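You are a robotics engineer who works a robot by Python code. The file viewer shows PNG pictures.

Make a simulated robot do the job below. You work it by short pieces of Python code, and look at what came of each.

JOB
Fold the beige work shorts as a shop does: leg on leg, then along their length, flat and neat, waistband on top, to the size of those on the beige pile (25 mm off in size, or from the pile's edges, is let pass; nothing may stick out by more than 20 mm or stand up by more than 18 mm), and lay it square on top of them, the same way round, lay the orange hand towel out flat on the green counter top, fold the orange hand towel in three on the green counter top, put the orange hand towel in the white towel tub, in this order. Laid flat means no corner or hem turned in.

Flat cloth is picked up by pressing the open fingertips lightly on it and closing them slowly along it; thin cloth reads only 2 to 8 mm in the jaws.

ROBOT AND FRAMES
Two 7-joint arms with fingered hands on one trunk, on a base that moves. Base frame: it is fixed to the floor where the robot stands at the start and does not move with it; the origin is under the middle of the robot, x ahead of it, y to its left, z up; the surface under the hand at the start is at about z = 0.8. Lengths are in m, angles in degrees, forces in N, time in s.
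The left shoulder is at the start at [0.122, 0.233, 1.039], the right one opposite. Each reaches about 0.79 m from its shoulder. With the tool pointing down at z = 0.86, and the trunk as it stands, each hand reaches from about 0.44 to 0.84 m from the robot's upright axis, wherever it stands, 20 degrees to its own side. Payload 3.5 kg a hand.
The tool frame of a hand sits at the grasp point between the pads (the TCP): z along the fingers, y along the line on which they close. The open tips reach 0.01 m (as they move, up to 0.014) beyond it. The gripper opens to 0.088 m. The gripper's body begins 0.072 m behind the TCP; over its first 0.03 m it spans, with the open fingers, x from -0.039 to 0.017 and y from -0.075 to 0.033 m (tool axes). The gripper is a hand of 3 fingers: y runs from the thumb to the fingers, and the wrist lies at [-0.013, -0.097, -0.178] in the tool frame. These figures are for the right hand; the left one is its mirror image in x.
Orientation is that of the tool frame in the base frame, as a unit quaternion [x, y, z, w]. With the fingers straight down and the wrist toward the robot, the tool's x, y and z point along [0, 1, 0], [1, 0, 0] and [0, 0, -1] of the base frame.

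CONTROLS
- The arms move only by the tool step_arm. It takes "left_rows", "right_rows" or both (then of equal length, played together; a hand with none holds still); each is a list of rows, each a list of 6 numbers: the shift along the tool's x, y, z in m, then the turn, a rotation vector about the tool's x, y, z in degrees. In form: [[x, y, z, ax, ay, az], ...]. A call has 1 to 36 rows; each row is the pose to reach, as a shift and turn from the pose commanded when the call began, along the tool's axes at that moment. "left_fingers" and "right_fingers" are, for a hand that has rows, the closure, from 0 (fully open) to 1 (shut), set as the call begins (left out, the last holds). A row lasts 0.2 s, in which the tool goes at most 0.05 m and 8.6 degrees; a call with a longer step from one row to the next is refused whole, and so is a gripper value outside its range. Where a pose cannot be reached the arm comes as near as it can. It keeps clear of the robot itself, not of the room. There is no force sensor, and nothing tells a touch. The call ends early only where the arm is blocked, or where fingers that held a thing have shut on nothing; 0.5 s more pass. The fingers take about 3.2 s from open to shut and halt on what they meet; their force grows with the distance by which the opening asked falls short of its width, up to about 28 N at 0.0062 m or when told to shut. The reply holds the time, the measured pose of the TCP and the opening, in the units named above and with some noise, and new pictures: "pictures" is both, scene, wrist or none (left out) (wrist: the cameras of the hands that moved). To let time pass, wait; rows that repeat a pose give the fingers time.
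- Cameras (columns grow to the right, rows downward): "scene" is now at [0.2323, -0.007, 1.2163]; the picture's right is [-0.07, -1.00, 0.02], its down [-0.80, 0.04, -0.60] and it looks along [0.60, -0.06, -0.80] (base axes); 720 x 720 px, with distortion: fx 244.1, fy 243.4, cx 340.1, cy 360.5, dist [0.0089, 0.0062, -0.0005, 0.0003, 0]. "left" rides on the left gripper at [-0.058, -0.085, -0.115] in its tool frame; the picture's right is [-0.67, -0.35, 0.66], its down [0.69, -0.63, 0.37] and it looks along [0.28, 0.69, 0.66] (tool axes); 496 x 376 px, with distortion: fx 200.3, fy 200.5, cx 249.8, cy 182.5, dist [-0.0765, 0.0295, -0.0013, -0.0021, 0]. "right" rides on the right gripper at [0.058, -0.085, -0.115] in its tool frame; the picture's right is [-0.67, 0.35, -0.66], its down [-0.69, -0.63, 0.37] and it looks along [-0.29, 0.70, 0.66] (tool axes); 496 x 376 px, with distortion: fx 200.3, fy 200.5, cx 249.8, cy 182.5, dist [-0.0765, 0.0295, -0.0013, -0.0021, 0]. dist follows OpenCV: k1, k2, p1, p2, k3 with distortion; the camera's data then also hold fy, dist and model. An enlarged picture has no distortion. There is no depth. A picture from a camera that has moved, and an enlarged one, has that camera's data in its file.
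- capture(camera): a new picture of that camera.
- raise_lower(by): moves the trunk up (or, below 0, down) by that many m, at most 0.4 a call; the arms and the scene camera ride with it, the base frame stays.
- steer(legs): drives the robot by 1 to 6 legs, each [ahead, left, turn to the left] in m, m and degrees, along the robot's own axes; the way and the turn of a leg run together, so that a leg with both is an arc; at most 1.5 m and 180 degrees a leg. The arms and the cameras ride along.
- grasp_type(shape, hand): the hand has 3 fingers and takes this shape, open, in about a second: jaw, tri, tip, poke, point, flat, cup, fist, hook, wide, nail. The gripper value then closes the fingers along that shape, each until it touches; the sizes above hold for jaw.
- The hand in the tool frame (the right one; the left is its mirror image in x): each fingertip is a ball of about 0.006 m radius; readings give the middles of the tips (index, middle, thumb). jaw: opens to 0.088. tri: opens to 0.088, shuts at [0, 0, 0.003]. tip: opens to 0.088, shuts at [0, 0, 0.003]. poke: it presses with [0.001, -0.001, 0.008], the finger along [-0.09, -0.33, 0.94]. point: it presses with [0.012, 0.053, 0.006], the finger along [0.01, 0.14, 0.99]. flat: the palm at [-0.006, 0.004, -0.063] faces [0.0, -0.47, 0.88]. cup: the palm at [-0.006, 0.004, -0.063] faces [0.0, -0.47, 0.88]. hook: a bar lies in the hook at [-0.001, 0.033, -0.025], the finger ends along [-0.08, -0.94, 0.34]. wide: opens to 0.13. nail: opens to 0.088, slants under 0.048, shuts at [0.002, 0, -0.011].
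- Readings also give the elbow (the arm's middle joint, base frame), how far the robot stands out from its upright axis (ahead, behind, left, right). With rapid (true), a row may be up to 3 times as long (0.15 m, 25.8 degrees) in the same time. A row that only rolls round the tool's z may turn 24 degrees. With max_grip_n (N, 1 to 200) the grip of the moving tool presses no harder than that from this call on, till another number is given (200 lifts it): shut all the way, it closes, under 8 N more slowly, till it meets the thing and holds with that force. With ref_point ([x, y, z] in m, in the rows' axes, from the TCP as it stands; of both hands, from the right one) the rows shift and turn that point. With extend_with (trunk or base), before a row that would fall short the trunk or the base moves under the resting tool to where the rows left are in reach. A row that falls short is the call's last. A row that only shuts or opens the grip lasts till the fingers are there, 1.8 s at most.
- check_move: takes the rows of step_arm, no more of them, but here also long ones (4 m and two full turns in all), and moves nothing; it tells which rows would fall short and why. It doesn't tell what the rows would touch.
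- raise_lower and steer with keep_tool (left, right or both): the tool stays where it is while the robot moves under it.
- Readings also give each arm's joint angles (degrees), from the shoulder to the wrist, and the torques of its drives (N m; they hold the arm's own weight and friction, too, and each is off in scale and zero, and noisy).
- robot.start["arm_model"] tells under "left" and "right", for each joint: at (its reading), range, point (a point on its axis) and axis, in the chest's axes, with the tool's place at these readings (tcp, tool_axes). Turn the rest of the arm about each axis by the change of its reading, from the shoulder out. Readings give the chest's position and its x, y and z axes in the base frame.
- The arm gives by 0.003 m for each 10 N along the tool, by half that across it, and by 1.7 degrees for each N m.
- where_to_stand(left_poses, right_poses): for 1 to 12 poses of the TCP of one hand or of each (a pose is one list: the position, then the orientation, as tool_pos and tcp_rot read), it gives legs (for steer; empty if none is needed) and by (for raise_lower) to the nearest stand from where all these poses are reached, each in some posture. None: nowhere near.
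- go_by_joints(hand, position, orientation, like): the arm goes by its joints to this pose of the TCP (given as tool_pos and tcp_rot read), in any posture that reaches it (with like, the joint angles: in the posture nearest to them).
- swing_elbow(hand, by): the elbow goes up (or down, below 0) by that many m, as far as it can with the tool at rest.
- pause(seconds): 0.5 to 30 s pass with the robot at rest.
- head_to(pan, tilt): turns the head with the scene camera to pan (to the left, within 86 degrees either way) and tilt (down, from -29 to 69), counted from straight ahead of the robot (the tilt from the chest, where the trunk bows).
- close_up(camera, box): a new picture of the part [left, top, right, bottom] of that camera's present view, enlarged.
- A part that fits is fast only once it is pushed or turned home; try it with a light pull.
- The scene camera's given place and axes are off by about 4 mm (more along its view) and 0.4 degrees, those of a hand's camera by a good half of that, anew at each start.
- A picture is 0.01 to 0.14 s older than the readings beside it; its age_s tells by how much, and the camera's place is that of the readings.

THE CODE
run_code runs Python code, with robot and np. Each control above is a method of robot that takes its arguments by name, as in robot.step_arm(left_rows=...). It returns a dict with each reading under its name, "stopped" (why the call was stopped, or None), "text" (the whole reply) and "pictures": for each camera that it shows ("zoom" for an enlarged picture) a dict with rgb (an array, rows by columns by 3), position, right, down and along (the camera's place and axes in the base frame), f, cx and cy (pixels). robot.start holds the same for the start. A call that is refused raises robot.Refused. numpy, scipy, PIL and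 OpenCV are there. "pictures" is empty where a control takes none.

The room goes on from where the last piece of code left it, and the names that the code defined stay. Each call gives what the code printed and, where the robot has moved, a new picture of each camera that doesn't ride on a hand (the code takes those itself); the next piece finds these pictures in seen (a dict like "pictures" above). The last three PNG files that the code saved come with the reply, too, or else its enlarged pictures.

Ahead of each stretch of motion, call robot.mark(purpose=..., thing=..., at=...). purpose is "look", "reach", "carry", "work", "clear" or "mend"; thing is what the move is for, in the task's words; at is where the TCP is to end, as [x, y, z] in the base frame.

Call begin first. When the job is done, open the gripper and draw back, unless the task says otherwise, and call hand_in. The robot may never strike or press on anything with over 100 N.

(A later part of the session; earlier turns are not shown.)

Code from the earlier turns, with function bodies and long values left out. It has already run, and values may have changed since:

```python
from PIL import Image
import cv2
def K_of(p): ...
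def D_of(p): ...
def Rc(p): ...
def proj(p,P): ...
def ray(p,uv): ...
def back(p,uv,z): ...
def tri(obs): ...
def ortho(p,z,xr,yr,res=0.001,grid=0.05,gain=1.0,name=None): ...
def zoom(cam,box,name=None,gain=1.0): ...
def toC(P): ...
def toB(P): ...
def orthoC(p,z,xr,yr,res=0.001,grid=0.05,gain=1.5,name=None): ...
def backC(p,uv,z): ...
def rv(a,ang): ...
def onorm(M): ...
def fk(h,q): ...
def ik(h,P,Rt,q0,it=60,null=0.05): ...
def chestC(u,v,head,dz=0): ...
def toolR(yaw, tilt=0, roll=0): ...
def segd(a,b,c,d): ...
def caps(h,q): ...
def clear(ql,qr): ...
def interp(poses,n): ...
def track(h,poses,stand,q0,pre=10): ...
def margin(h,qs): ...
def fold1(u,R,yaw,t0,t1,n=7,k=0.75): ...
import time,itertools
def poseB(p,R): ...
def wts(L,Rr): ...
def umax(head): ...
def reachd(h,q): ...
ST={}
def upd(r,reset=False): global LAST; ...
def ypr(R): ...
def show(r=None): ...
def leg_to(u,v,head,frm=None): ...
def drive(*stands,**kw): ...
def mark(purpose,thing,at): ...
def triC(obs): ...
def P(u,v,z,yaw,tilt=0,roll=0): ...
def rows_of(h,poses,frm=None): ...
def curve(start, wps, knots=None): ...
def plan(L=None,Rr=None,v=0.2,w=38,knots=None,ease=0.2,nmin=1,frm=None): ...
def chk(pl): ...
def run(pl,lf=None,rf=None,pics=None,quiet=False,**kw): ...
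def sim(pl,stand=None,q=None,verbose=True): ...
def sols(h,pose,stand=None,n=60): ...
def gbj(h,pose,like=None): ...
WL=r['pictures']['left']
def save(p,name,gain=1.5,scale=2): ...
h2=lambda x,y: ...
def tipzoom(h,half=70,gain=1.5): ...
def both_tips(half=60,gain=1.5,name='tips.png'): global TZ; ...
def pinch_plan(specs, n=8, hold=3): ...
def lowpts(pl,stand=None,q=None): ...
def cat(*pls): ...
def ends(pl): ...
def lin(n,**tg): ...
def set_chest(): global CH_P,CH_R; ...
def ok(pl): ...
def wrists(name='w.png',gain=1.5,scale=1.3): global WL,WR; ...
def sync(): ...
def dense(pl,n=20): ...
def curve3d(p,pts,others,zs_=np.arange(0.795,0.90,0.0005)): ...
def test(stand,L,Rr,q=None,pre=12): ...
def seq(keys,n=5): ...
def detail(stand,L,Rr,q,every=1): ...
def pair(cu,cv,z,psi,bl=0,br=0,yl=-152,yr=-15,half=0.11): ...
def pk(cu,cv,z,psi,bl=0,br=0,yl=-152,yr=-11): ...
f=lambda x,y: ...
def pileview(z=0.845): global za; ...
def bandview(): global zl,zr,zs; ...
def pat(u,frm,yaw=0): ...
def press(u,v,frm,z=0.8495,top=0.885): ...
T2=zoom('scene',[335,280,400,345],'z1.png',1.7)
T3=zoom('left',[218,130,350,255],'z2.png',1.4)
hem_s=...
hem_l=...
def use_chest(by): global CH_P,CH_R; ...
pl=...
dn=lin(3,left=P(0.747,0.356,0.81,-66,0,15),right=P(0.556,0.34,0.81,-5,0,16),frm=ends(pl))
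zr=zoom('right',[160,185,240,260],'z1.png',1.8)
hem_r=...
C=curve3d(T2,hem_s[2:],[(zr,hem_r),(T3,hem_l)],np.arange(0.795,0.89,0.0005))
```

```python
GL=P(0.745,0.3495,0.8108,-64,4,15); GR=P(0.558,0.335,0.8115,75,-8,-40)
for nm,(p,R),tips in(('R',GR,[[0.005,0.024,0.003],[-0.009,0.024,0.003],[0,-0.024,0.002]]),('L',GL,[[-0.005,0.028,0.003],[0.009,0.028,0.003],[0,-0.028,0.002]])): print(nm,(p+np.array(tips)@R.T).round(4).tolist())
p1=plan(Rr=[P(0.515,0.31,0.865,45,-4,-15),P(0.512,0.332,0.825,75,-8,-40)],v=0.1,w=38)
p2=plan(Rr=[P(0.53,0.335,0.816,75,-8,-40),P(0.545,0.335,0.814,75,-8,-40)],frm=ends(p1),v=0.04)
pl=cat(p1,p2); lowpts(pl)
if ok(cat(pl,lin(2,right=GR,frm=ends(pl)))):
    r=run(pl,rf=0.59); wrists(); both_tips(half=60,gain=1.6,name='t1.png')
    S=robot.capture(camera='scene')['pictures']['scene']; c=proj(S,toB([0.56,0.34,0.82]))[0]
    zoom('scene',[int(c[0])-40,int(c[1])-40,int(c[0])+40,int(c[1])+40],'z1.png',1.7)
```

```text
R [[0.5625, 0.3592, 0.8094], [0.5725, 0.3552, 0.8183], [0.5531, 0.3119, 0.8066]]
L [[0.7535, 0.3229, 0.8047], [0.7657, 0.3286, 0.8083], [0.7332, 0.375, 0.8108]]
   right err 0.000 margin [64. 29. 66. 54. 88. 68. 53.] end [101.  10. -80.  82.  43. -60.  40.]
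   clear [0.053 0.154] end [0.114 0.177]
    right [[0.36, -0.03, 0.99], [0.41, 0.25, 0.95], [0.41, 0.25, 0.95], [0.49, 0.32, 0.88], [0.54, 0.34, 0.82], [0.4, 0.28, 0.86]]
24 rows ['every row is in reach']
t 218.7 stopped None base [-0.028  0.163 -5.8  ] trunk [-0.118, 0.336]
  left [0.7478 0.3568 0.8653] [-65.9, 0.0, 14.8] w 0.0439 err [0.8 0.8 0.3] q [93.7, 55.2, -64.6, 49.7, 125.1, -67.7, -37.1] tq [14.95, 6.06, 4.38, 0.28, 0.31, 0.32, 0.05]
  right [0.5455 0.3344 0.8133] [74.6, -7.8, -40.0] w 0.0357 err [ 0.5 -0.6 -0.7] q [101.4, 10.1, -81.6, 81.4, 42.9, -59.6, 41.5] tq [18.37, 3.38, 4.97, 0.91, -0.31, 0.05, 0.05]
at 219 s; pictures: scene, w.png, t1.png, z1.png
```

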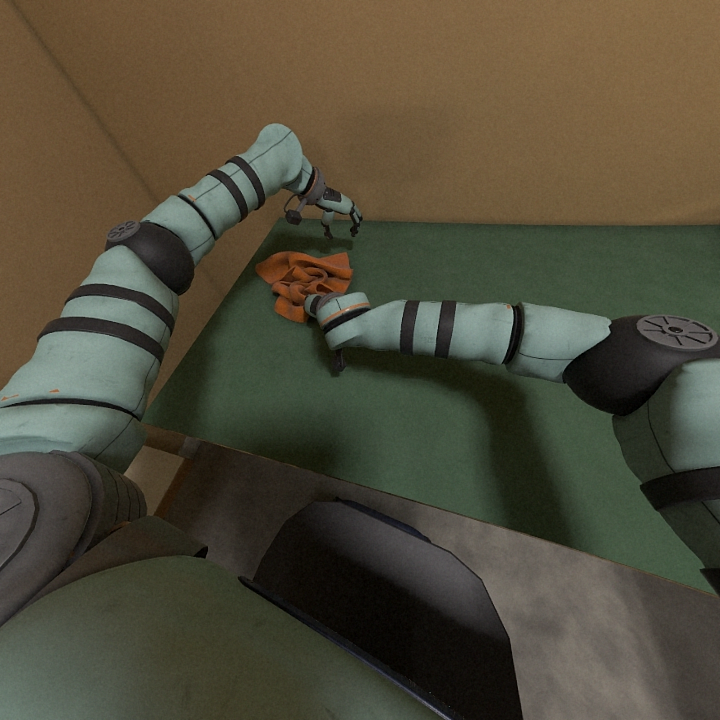

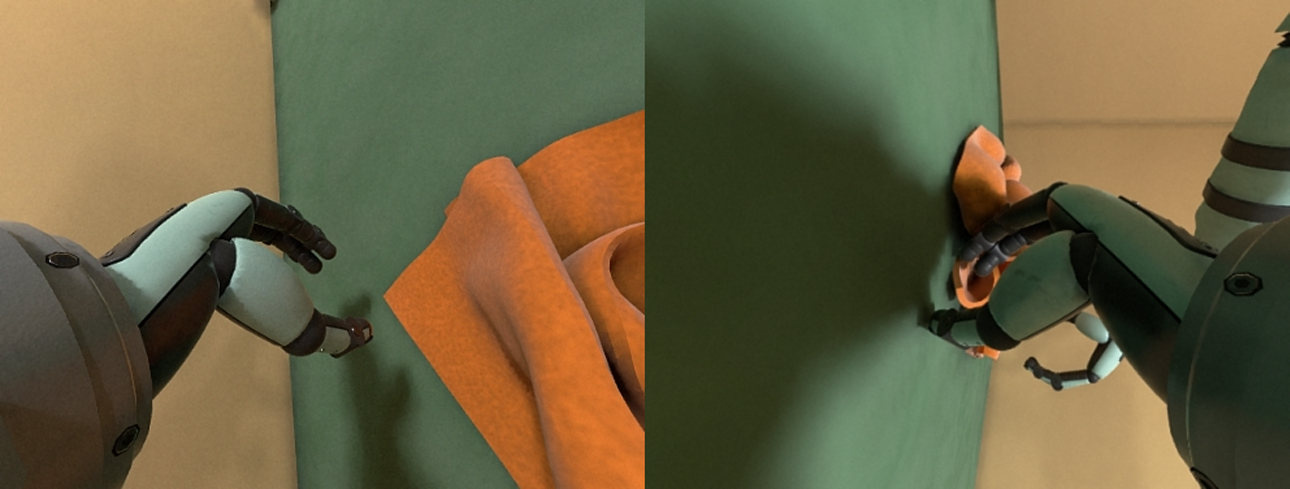

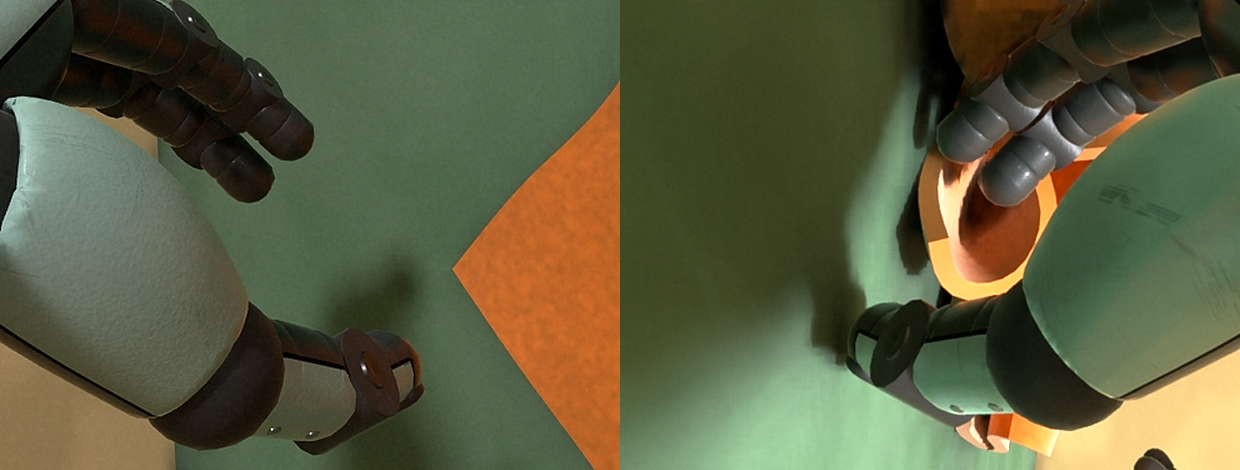

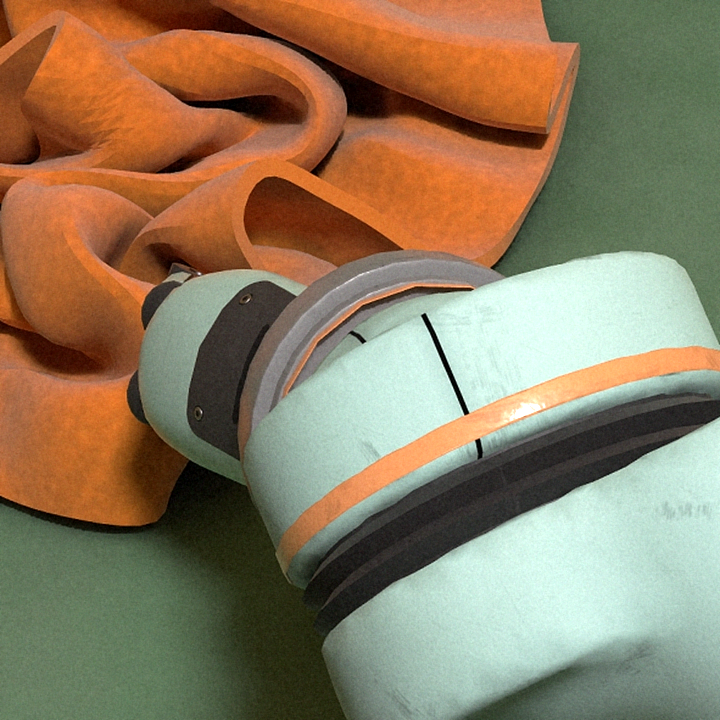

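```python
GR=P(0.561,0.334,0.8122,75,-8,-40)
pl=plan(L=[GL],Rr=[GR],v=0.06,ease=0.3)
r=run(pl); both_tips(half=60,gain=1.6,name='t0.png')
pl=pinch_plan({'left':(GL,-0.014*toolR(-64)[:,1]+np.array([0,0,-0.001])),'right':(GR,0.008*toolR(75)[:,1]+np.array([0,0,-0.002]))},n=7,hold=4)
r=run(pl,lf=1,rf=1); print(r['left_fingertips'],r['right_fingertips'])
both_tips(half=60,gain=1.6,name='t1.png')
```

```text
t 220.7 stopped None base [-0.028  0.163 -5.8  ] trunk [-0.118, 0.336]
  left [0.7452 0.3502 0.8131] [-63.8, 3.7, 15.1] w 0.0439 err [0.2 0.7 2.3] q [91.9, 52.6, -69.9, 49.8, 120.7, -61.7, -35.3] tq [12.3, 3.8, 3.34, -0.28, 0.16, -0.16, -0.04]
  right [0.5602 0.3337 0.8124] [74.7, -7.7, -40.1] w 0.0353 err [-0.8 -0.3  0.2] q [101.8, 9.6, -81.8, 77.6, 43.4, -56.1, 38.5] tq [17.32, 2.86, 4.23, 0.57, 0.0, -0.01, 0.06]
t 223.5 stopped None base [-0.028  0.163 -5.8  ] trunk [-0.118, 0.336]
  left [0.7385 0.3633 0.8125] [-63.7, 4.0, 15.1] w 0.0 err [-0.4  1.2  2.7] q [90.8, 55.1, -69.5, 52.7, 120.5, -61.6, -35.1] tq [12.62, 4.33, 3.17, -0.14, 0.21, 0.07, 0.0]
  right [0.5621 0.3426 0.8119] [74.8, -8.1, -40.2] w 0.0 err [-1.   0.8  1.7] q [102.0, 7.9, -81.7, 75.0, 43.2, -55.0, 37.8] tq [13.87, 3.36, 2.52, 0.82, 0.46, -0.18, 0.1]
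[[-0.0075, -0.0022, 0.0018], [0.0087, -0.0013, 0.0039], [0.0016, -0.0039, 0.0023]] [[0.0054, -0.0006, 0.0023], [-0.0084, 0.0, 0.0031], [-0.0013, 0.0018, 0.0019]]
at 224 s; pictures: scene, t0.png, t1.png
```

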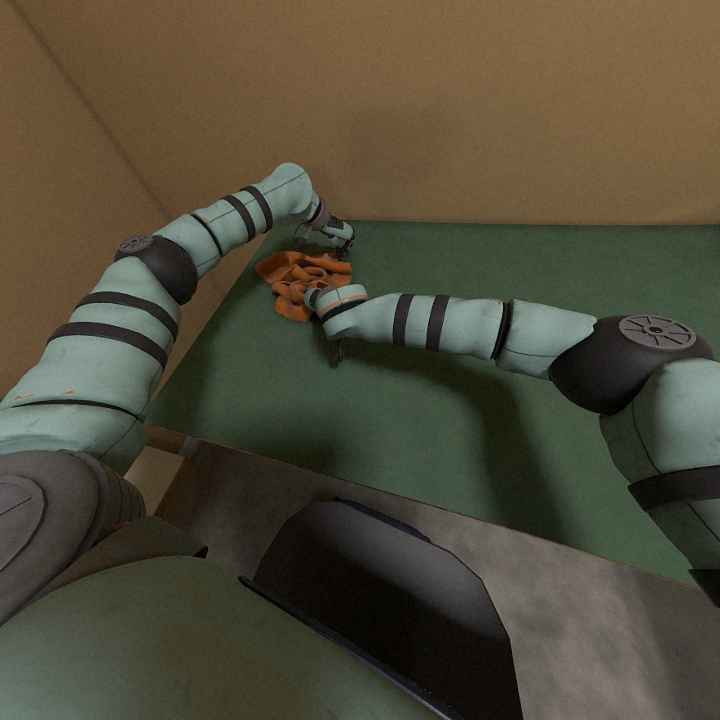

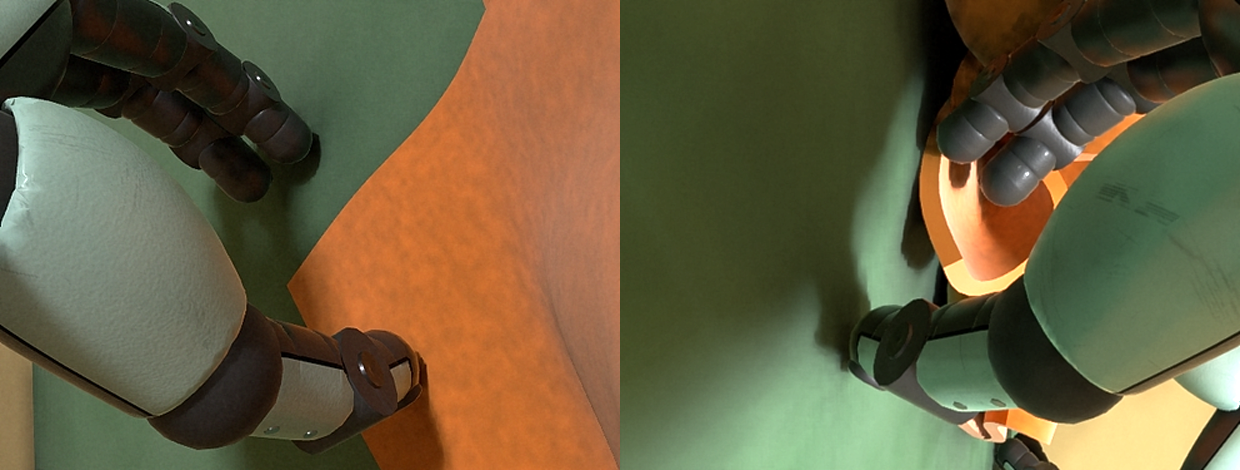

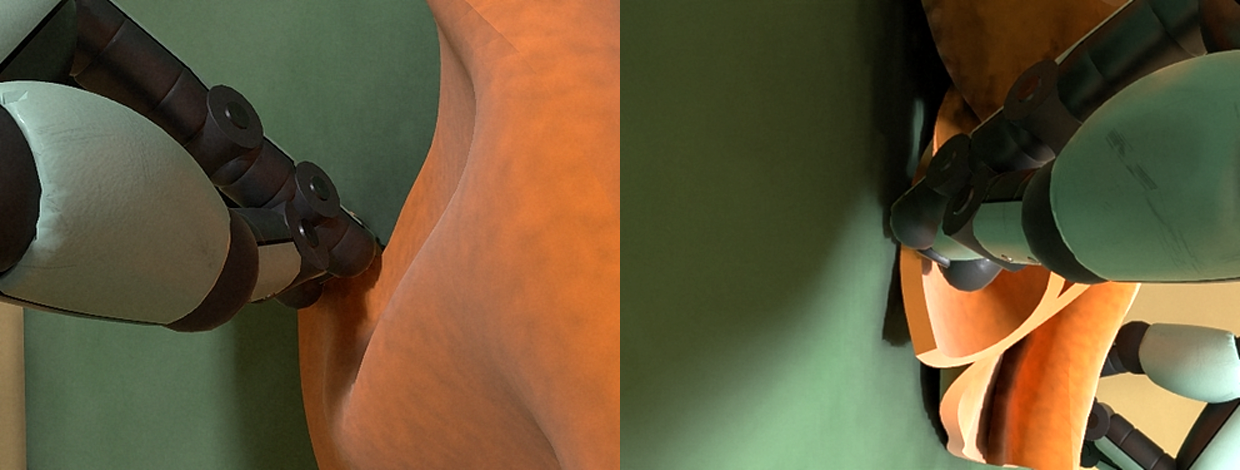

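```python
wrists()
S=robot.capture(camera='scene')['pictures']['scene']; c=proj(S,toB([0.73,0.36,0.82]))[0]
zoom('scene',[int(c[0])-35,int(c[1])-35,int(c[0])+35,int(c[1])+35],'z1.png',1.9)
zoom('left',[210,190,350,300],'z2.png',1.8);
```

```text
at 224 s; pictures: w.png, z1.png, z2.png
```

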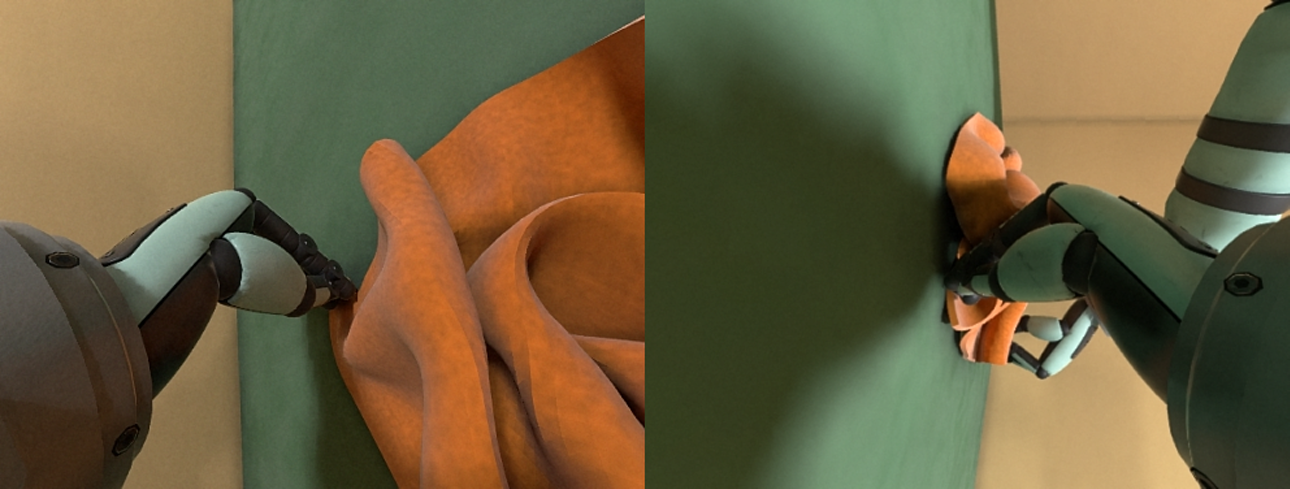

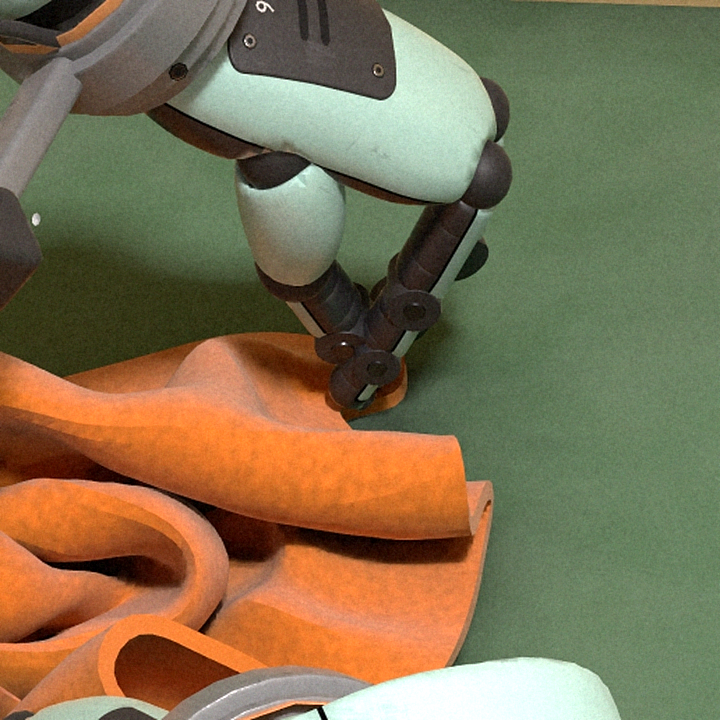

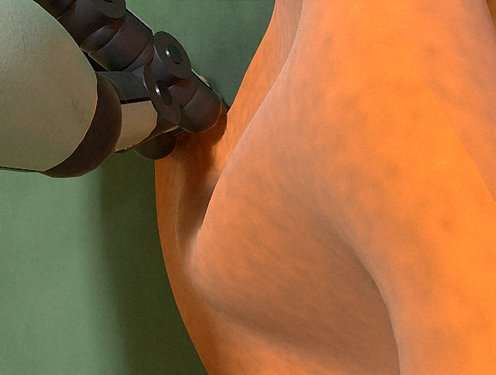

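```python
z=zoom('right',[215,195,295,265],'z1.png',2.6)
p,R=ST['right']; print(proj(z,toB(p+np.array(LAST['right_fingertips'])@R.T)).round(0), (p+np.array(LAST['right_fingertips'])@R.T).round(4))
c=proj(WL,toB([0.56,0.34,0.81]))[0]; print(c)
```

```text
[[134. 111.]
 [197. 168.]
 [174. 127.]] [[0.5596 0.3434 0.8066]
 [0.5701 0.3399 0.8149]
 [0.5647 0.3438 0.8115]]
[ 2604.1329 -1180.1113]
at 224 s; pictures: z1.png
```

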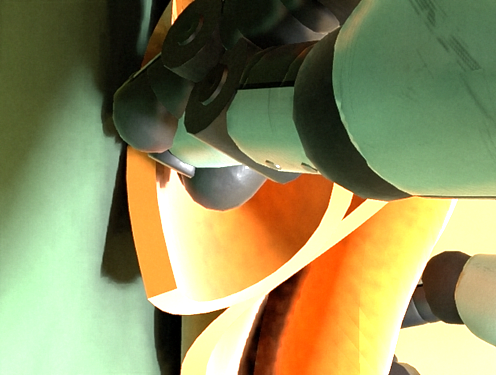

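```python
mark('mend','orange hand towel',[0.74,0.35,0.85])
pl=plan(L=[P(0.742,0.358,0.835,-64,4,15),P(0.745,0.355,0.855,-64,4,12)],Rr=[P(0.52,0.335,0.82,75,-6,-40),P(0.46,0.24,0.87,60,-5,-30)],v=0.1,knots=[0,0.35,1])
lowpts(pl)
if ok(pl):
    r=run({h:ps[:3] for h,ps in pl.items()},quiet=True)
    r=run({h:ps[3:] for h,ps in pl.items()},lf=0.25,rf=0.3); wrists()
    S=robot.capture(camera='scene')['pictures']['scene']; c=proj(S,toB([0.68,0.38,0.82]))[0]
    T5=zoom('scene',[int(c[0])-50,int(c[1])-50,int(c[0])+50,int(c[1])+50],'z1.png',1.8)
    a=orthoC(WL,0.805,(0.64,0.82),(0.28,0.48),res=0.0004,grid=0.02);b=orthoC(T5,0.805,(0.64,0.82),(0.28,0.48),res=0.0004,grid=0.02)
    Image.fromarray(np.hstack([a,b])).save('o0.png')
```

```text
left err 0.000 margin [ 77.  73.  79.  42.  44.  88. 137.] end [ 93.  50. -58.  44. 119. -76. -32.]
   right err 0.000 margin [ 68.  31.  65.  31.  98.  70. 105.] end [102.  25. -73. 113.  66. -94.  67.]
   clear [0.074 0.106] end [0.142 0.106]
    left [[0.4, 0.48, 1.02], [0.68, 0.42, 1.04], [0.68, 0.42, 1.04], [0.73, 0.36, 0.94], [0.74, 0.36, 0.86], [0.64, 0.39, 0.96]]
    right [[0.37, -0.1, 1.02], [0.33, 0.18, 1.02], [0.33, 0.18, 1.02], [0.41, 0.23, 0.94], [0.46, 0.24, 0.87], [0.32, 0.22, 0.94]]
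11 rows ['every row is in reach']
t 227.2 stopped None base [-0.028  0.163 -5.8  ] trunk [-0.118, 0.336]
  left [0.7457 0.3564 0.8555] [-64.2, 4.3, 11.8] w 0.068 err [0.7 1.4 0.5] q [96.1, 52.1, -67.6, 44.5, 126.1, -72.2, -33.7] tq [15.28, 5.87, 3.97, 0.44, 0.29, 0.34, 0.01]
  right [0.4599 0.2395 0.8701] [60.0, -4.7, -30.1] w 0.0599 err [-0.1 -0.5  0.1] q [104.3, 25.1, -74.8, 113.0, 66.5, -93.0, 68.2] tq [17.23, 3.66, 5.16, 0.59, -0.25, -0.17, 0.05]
at 227 s; pictures: scene, w.png, z1.png, o0.png
```

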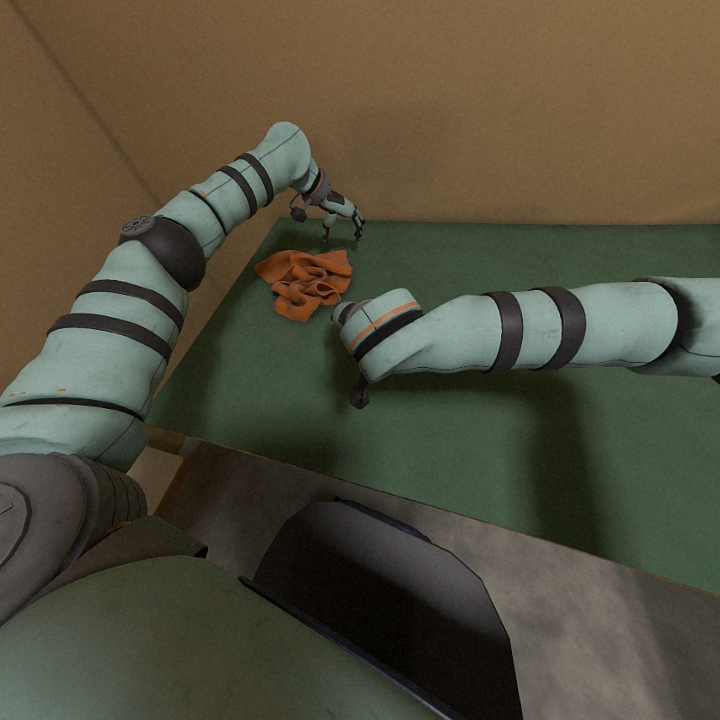

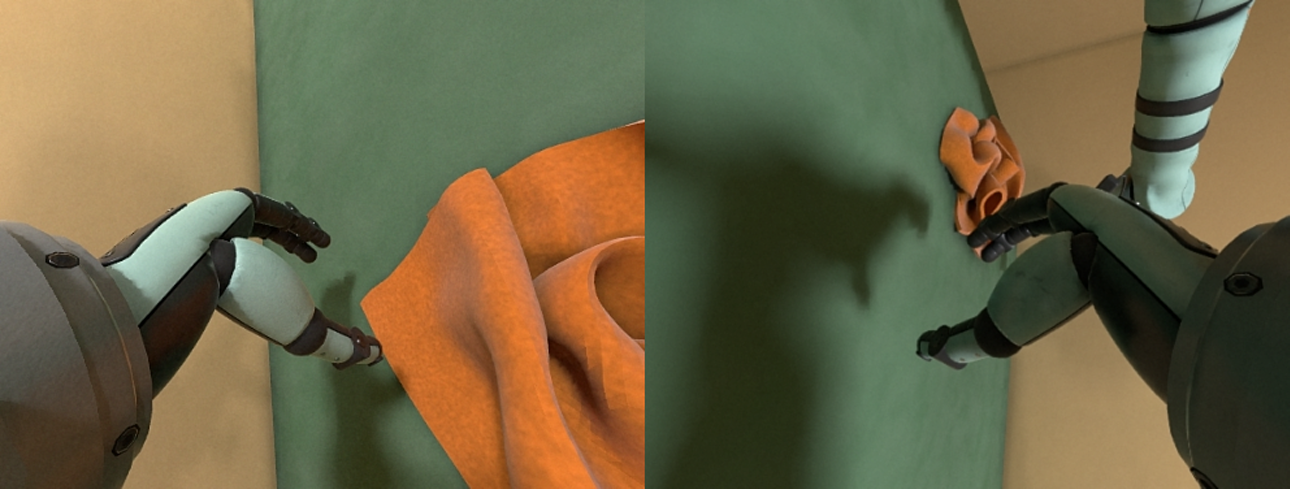

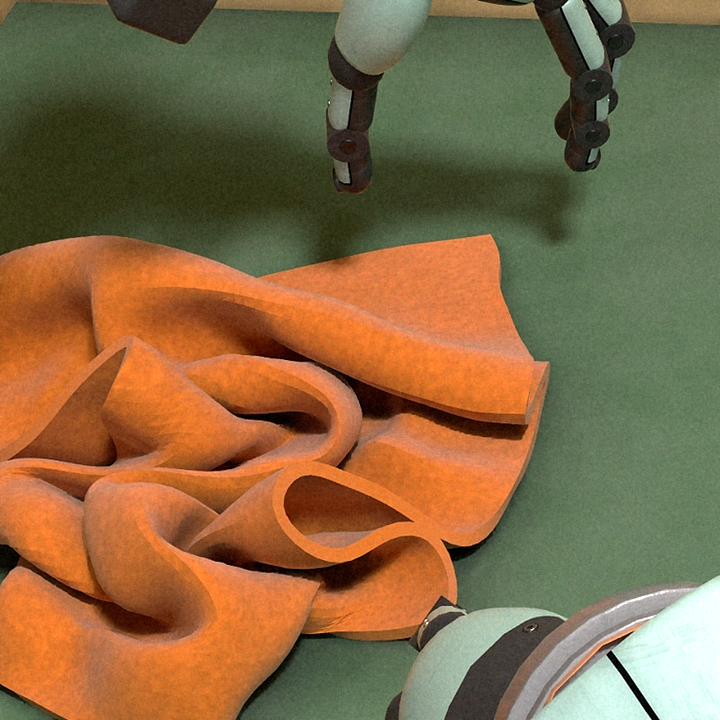

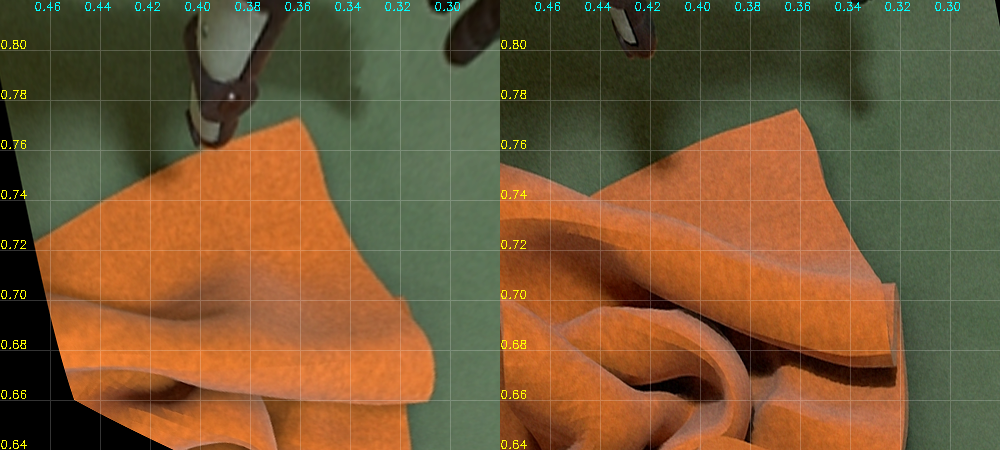

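```python
mark('reach','orange hand towel',[0.741,0.372,0.811])
iA=np.array([-0.39,0.92,0]); hA=np.array([-0.92,-0.39,0]); A=np.array([0.772,0.360,0])
thumb=A+0.052*iA+0.022*hA; c=thumb-0.031*iA; print(thumb,c)
GL=P(c[0],c[1],0.8105,-67,-1,6)
pl=plan(L=[P(c[0],c[1],0.835,-67,0,8),GL],v=0.05,ease=0.3,nmin=6)
if ok(pl):
    r=run(pl,lf=0.43); print(r['left_fingertips'])
    z=tipzoom('left',60); save(z,'t0.png',1.5,1.3)
```

```text
[0.7315 0.3993 0.    ] [0.7436 0.3707 0.    ]
8 rows ['every row is in reach']
t 229.3 stopped None base [-0.028  0.163 -5.8  ] trunk [-0.118, 0.336]
  left [0.7458 0.3713 0.8128] [-67.2, -0.9, 5.9] w 0.0515 err [2.2 0.5 2.3] q [92.2, 44.2, -59.5, 24.2, 135.6, -79.8, -49.1] tq [13.49, 5.04, 1.72, 0.49, 0.08, -0.05, -0.08]
  right [0.4597 0.2397 0.8696] [60.0, -4.7, -30.1] w 0.0599 err [-0.3 -0.3 -0.4] q [104.2, 24.9, -74.8, 112.7, 66.4, -92.9, 68.1] tq [16.4, 2.99, 5.04, 0.23, -0.3, -0.03, -0.02]
[[-0.0049, 0.0316, 0.0034], [0.0081, 0.0305, 0.0029], [0.0006, -0.0316, 0.003]]
at 229 s; pictures: scene, t0.png
```

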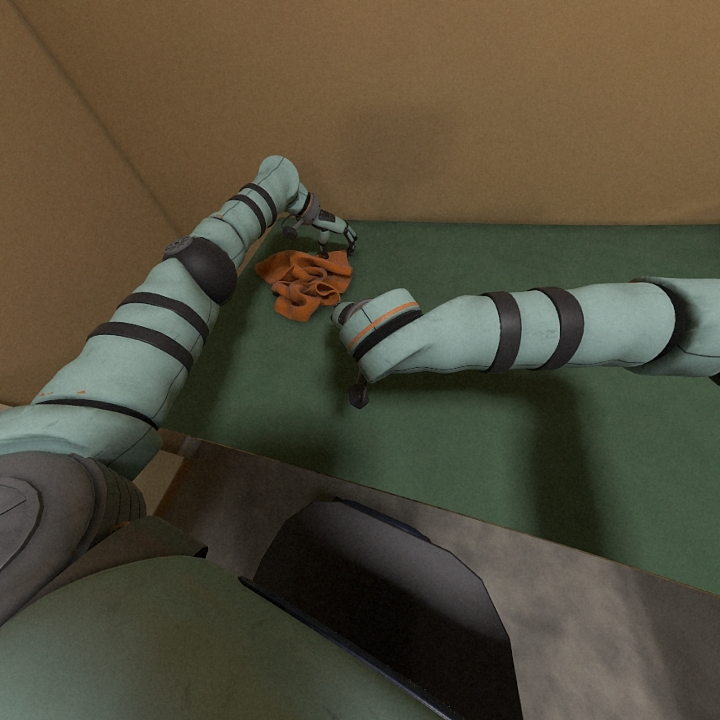

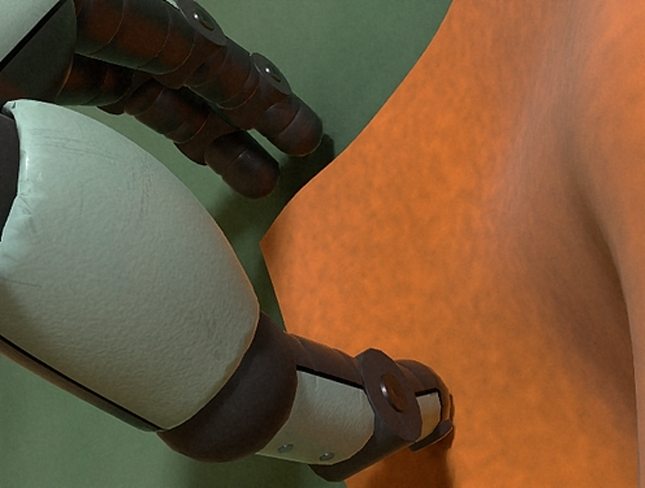

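```python
pl=pinch_plan({'left':((GL[0]+np.array([0,0,-0.001]),GL[1]),0.012*iA+np.array([0,0,-0.0005]))},n=8,hold=3)
r=run(pl,lf=1); print(r['left_fingertips'])
z=tipzoom('left',60); save(z,'t0.png',1.5,1.3)
S=robot.capture(camera='scene')['pictures']['scene']; c=proj(S,toB([0.73,0.38,0.82]))[0]
zoom('scene',[int(c[0])-35,int(c[1])-35,int(c[0])+35,int(c[1])+35],'z1.png',1.9);
```

```text
t 232.0 stopped None base [-0.028  0.163 -5.8  ] trunk [-0.118, 0.336]
  left [0.7405 0.3828 0.813 ] [-67.1, -0.9, 6.0] w 0.0 err [1.6 1.  4. ] q [90.5, 47.4, -59.1, 28.9, 135.4, -79.2, -47.9] tq [11.04, 4.29, 1.34, 0.89, -0.01, -0.08, -0.06]
  right [0.4595 0.2399 0.8699] [60.0, -4.7, -30.1] w 0.0599 err [-0.5 -0.1 -0.1] q [104.2, 25.0, -74.8, 112.6, 66.4, -92.8, 68.0] tq [16.71, 3.59, 5.11, 0.44, -0.31, -0.06, 0.0]
[[-0.0051, -0.0025, 0.0022], [0.0094, -0.0004, 0.0017], [0.0003, -0.0154, 0.0029]]
at 232 s; pictures: scene, t0.png, z1.png
```

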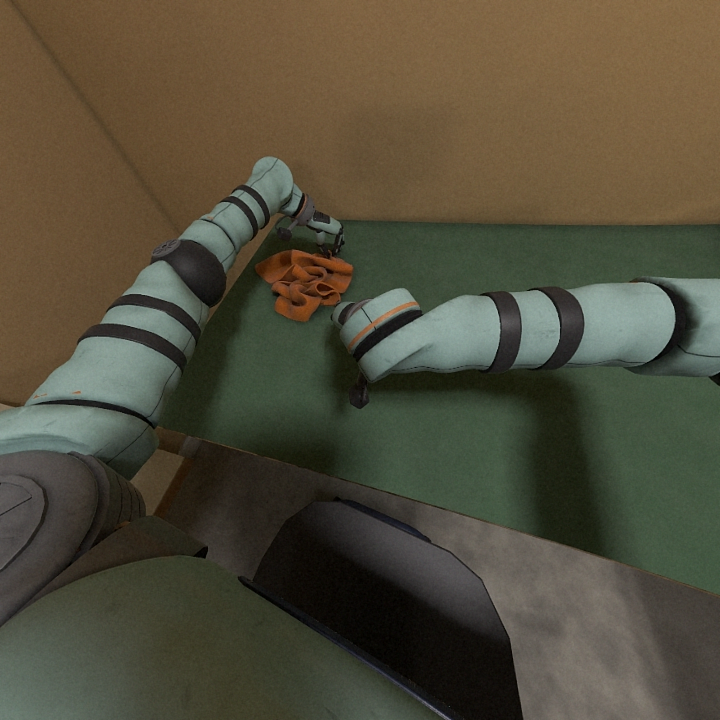

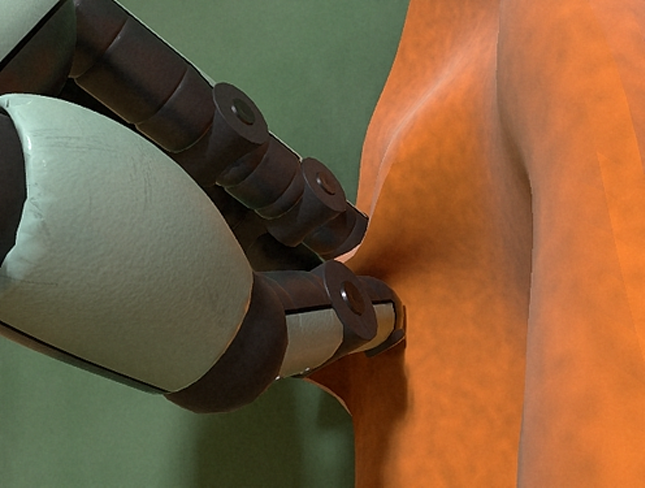

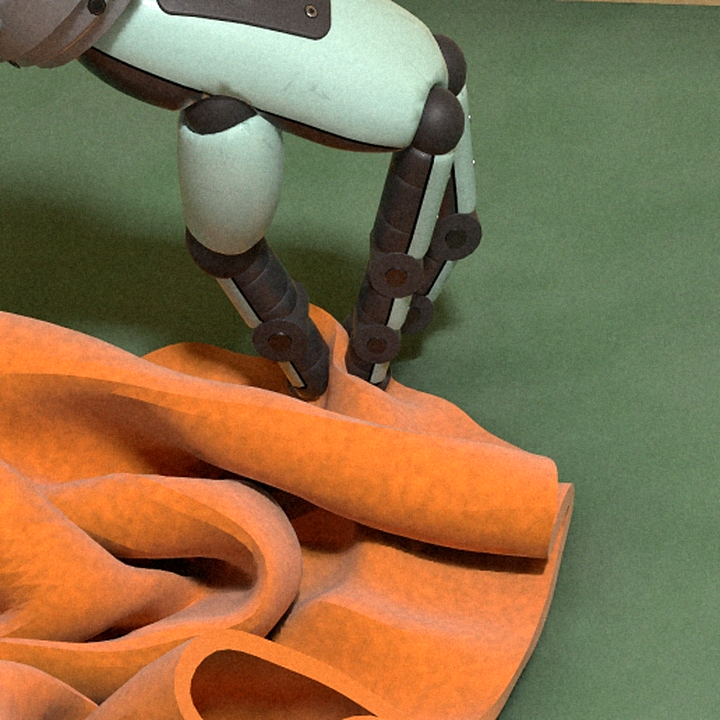

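```python
zr=zoom('right',[215,130,305,215],'z1.png',1.8)
S=robot.capture(camera='scene')['pictures']['scene']; c=proj(S,toB([0.56,0.35,0.82]))[0]
T5=zoom('scene',[int(c[0])-30,int(c[1])-30,int(c[0])+30,int(c[1])+30],'z2.png',1.9)
orthoC(T5,0.805,(0.5,0.66),(0.27,0.43),res=0.0003,grid=0.02,name='o0.png');
```

```text
at 232 s; pictures: z1.png, z2.png, o0.png
```

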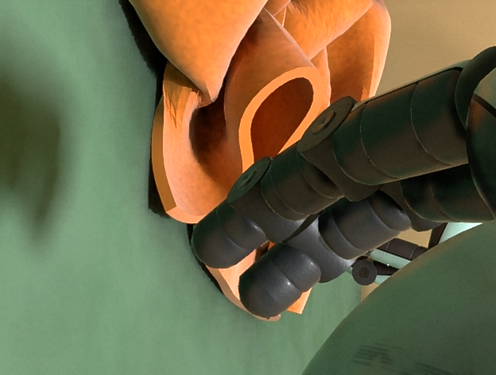

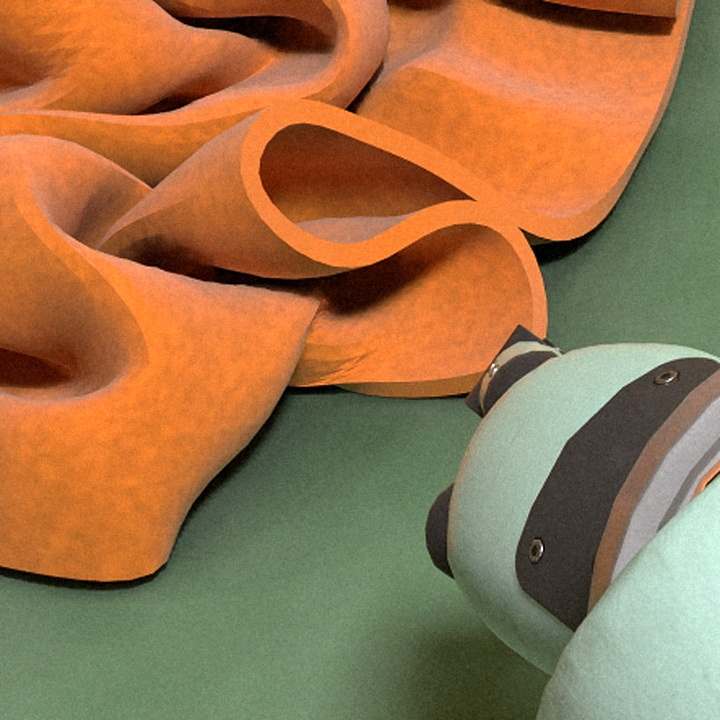

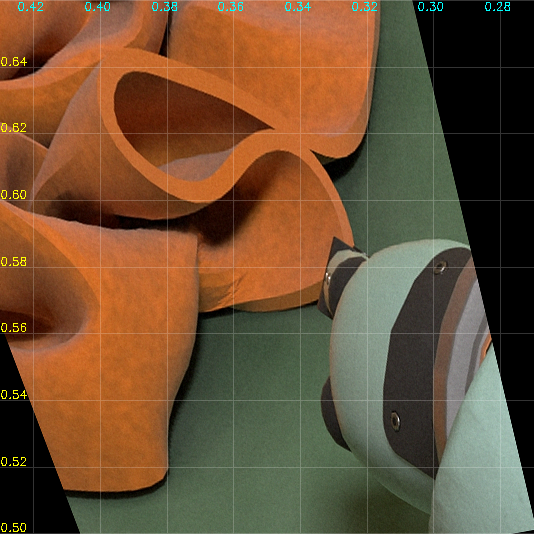

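```python
mark('work','orange hand towel',[0.52,0.30,1.33])
pl=plan(L=[P(0.715,0.385,0.92,-62,-2,6),P(0.64,0.36,1.12,-42,-15,3),P(0.52,0.30,1.33,-20,-35,0)],Rr=[P(0.445,0.19,0.885,58,-6,-25),P(0.43,0.14,0.90,55,-10,-20),P(0.42,0.10,0.92,55,-15,-15)],v=0.17,knots=[0,0.22,0.6,1])
lowpts(pl)
if ok(pl):
    r=run(pl,rf=0.1); print(r['left_fingertips']); wrists()
```

```text
left err 0.000 margin [ 36.  66.  90.  30.  31.  63. 102.] end [ 134.   76.  -49.   94.  110. -101.   70.]
   right err 0.000 margin [ 66.  49.  72.   5.  92.  72. 100.] end [ 91.  60. -59. 139.  72. -76.  65.]
   clear [0.139 0.09 ] end [0.276 0.111]
    left [[0.3, 0.56, 1.21], [0.35, 0.37, 1.42], [0.35, 0.37, 1.42], [0.46, 0.33, 1.39], [0.52, 0.3, 1.33], [0.37, 0.29, 1.38]]
    right [[0.3, -0.28, 1.04], [0.31, 0.01, 1.07], [0.31, 0.01, 1.07], [0.38, 0.08, 0.99], [0.42, 0.1, 0.92], [0.29, 0.06, 0.99]]
22 rows ['every row is in reach']
t 237.1 stopped None base [-0.028  0.163 -5.8  ] trunk [-0.118, 0.336]
  left [0.5195 0.3    1.3311] [-19.7, -34.8, 0.1] w 0.0 err [-0.5  0.   1.1] q [144.5, 79.9, -63.9, 94.5, 111.7, -92.0, 67.6] tq [7.97, -2.31, 3.1, -2.17, -0.27, 0.15, 0.12]
  right [0.4204 0.0995 0.9198] [54.9, -14.8, -14.9] w 0.0777 err [ 0.4 -0.5 -0.2] q [91.5, 60.3, -59.3, 139.3, 71.7, -76.1, 65.2] tq [14.18, 3.26, 4.22, -0.09, -0.25, 0.17, 0.0]
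[[-0.0065, 0.0006, 0.0037], [0.009, 0.0017, 0.0042], [0.0015, -0.0116, 0.0033]]
at 238 s; pictures: scene, w.png
```

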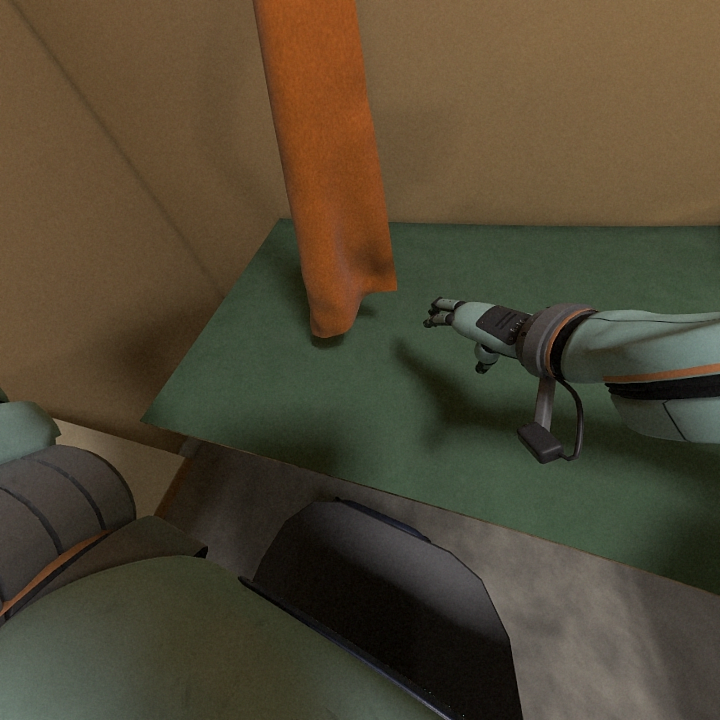

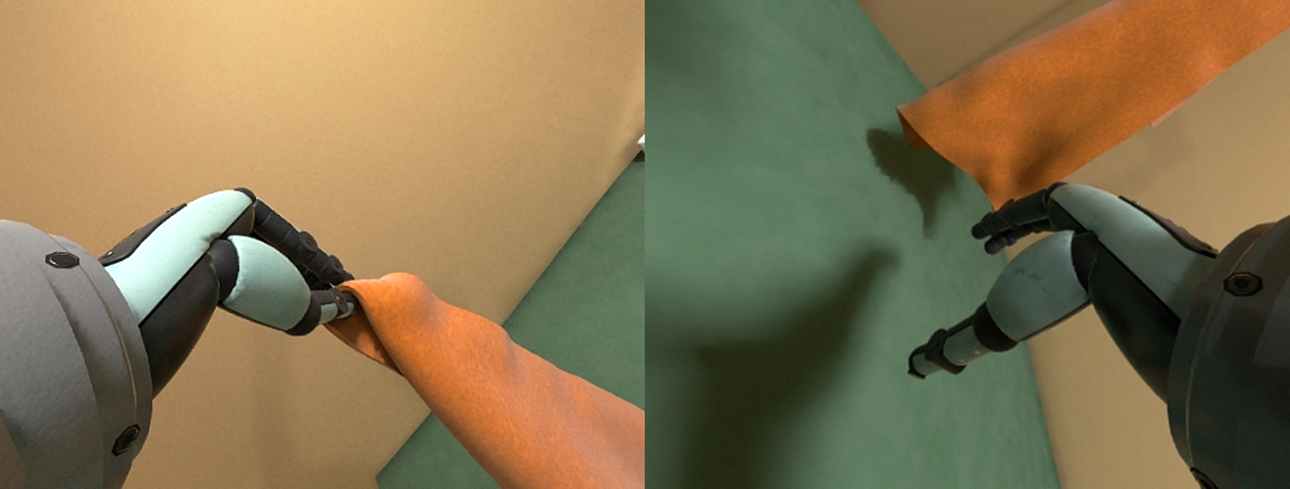

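```python
T6=zoom('scene',[285,200,435,350],'z1.png',1.7)
zr=zoom('right',[175,30,410,205],'z2.png',1.6)
```

```text
at 242 s; pictures: z1.png, z2.png
```

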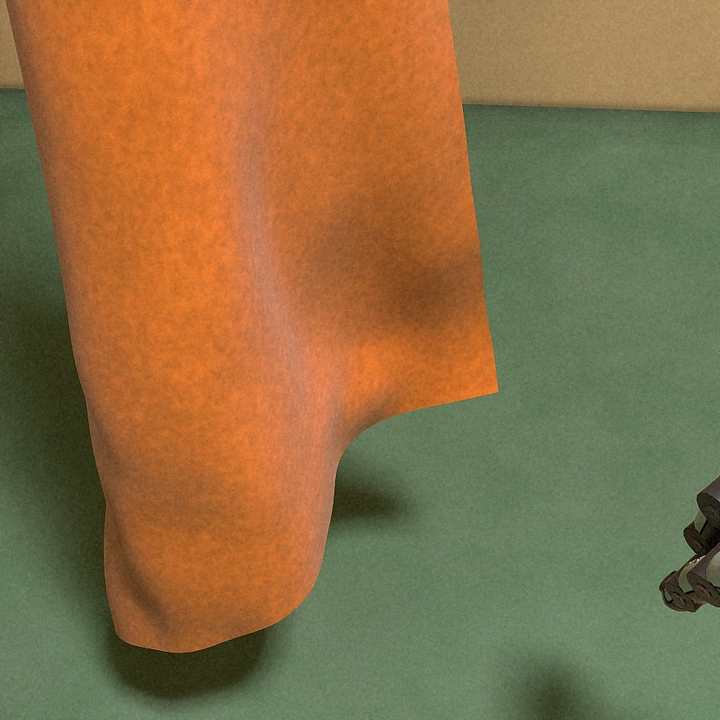

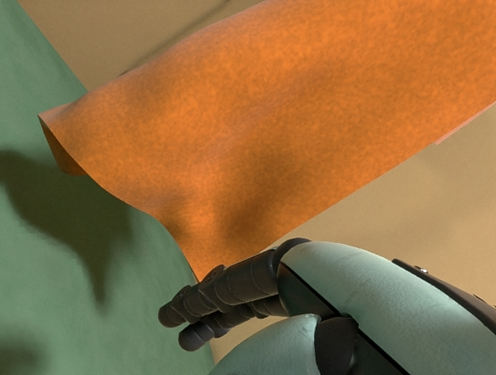

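```python
Bc,e=triC([(T6,(498,392)),(zr,(204,289))]); print(Bc,e)
Zs_=np.arange(0.80,1.2,0.0005)
H=curve3d(T6,[(493,350),(486,290),(478,230),(465,120),(450,5)],[(zr,[(204,289),(268,249),(350,198),(435,145),(496,100)])],Zs_); print(H)
Sd=curve3d(T6,[(460,399),(420,408),(385,418),(350,440),(335,475),(325,550),(300,608),(240,637),(180,653)],[(zr,[(204,289),(185,258),(165,228),(150,213),(115,195),(85,173),(60,142),(39,116)])],Zs_); print(Sd)
print('dist to pinch',np.linalg.norm(Bc-ST['left'][0]))
```

```text
[0.5425 0.2065 0.9187] [[14.6, -12.6], [-7.1, -5.3]]
[[0.5639 0.2167 0.9135 6.5587]
 [0.5768 0.2222 0.9295 0.1945]
 [0.5754 0.226  0.9545 0.4715]
 [0.569  0.2309 0.997  0.1827]
 [0.5652 0.2359 1.033  0.3366]]
[[0.5306 0.2234 0.918  0.2518]
 [0.5285 0.2375 0.914  0.3482]
 [0.5249 0.2498 0.911  0.6202]
 [0.5181 0.2618 0.905  0.2356]
 [0.5046 0.2646 0.9    0.671 ]
 [0.4733 0.2613 0.894  0.443 ]
 [0.4491 0.2649 0.8895 0.4435]
 [0.4383 0.2852 0.882  0.2112]
 [0.4339 0.3083 0.873  0.2565]]
dist to pinch 0.42350010068453214
at 242 s; pictures: none, as the robot has not moved
```

```python
def omask(rgb):
    x=rgb.astype(float); return (x[...,0]>1.75*x[...,1])&(x[...,0]>2.8*x[...,2])&(x[...,0]>45)
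for i in range(4):
    z=robot.close_up(camera='scene',box=[285,200,435,350]); m=omask(z['pictures']['zoom']['rgb']); m=cv2.morphologyEx(m.astype(np.uint8),cv2.MORPH_OPEN,np.ones((3,3)))
    ys,xs=np.nonzero(m); k=np.argmax(xs+0.3*ys); print(z.get('clock'),xs[k],ys[k]); time.sleep(0.3)
T6=zoom('scene',[285,200,435,350],'z1.png',1.7)
zr=zoom('right',[175,30,410,205],'z2.png',1.6)
```

```text
None 507 375
None 507 375
None 507 375
None 507 375
at 245 s; pictures: z1.png, z2.png
```

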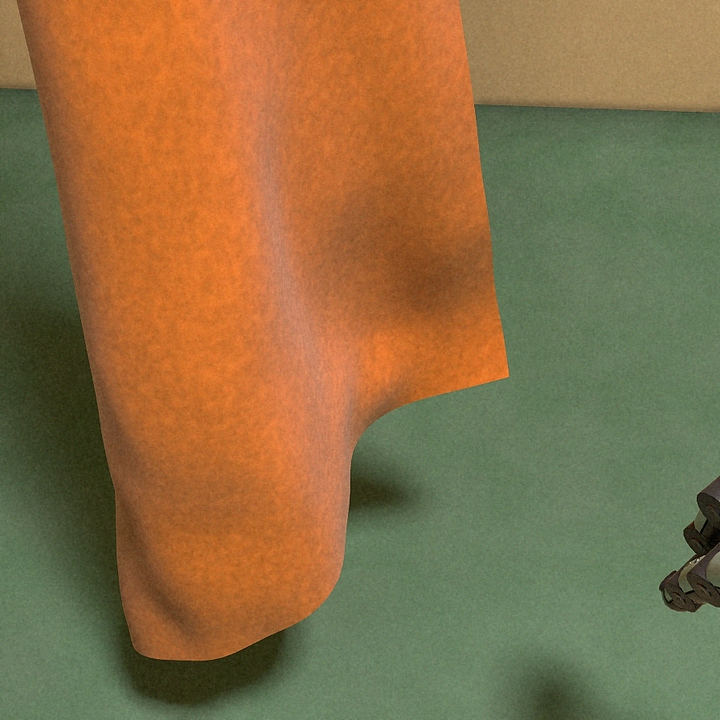

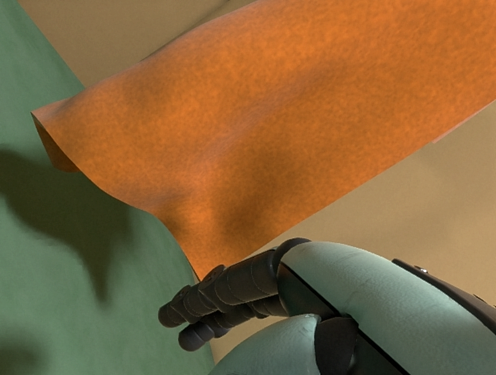

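```python
Bc,e=triC([(T6,(509,376)),(zr,(203,286))]); print(Bc,e)
H=curve3d(T6,[(504,340),(496,290),(490,230),(477,120),(461,5)],[(zr,[(203,286),(268,245),(350,195),(435,141),(496,98)])],Zs_); print(H)
Sd=curve3d(T6,[(470,386),(430,396),(390,410),(362,432),(351,470),(345,560),(320,608),(260,640),(200,660)],[(zr,[(203,286),(185,258),(165,228),(150,213),(115,197),(80,172),(55,140),(32,112)])],Zs_); print(Sd)
print('dist to pinch',np.linalg.norm(Bc-ST['left'][0]))
```

```text
[0.5448 0.2063 0.9205] [[5.3, -4.9], [-2.7, -1.8]]
[[0.5599 0.2125 0.9215 0.8054]
 [0.5554 0.216  0.9455 0.7949]
 [0.5542 0.2191 0.969  0.5541]
 [0.5508 0.2245 1.0075 0.6034]
 [0.5496 0.2301 1.0405 0.5571]]
[[0.5378 0.221  0.918  0.3532]
 [0.5353 0.2351 0.914  0.1076]
 [0.5299 0.249  0.9105 0.2705]
 [0.5208 0.2577 0.907  0.1724]
 [0.5035 0.2581 0.9045 1.022 ]
 [0.4668 0.2522 0.8975 0.3895]
 [0.4491 0.2575 0.891  0.7188]
 [0.4368 0.277  0.884  0.8888]
 [0.431  0.2994 0.8745 0.8249]]
dist to pinch 0.42192331861622545
at 245 s; pictures: none, as the robot has not moved
```

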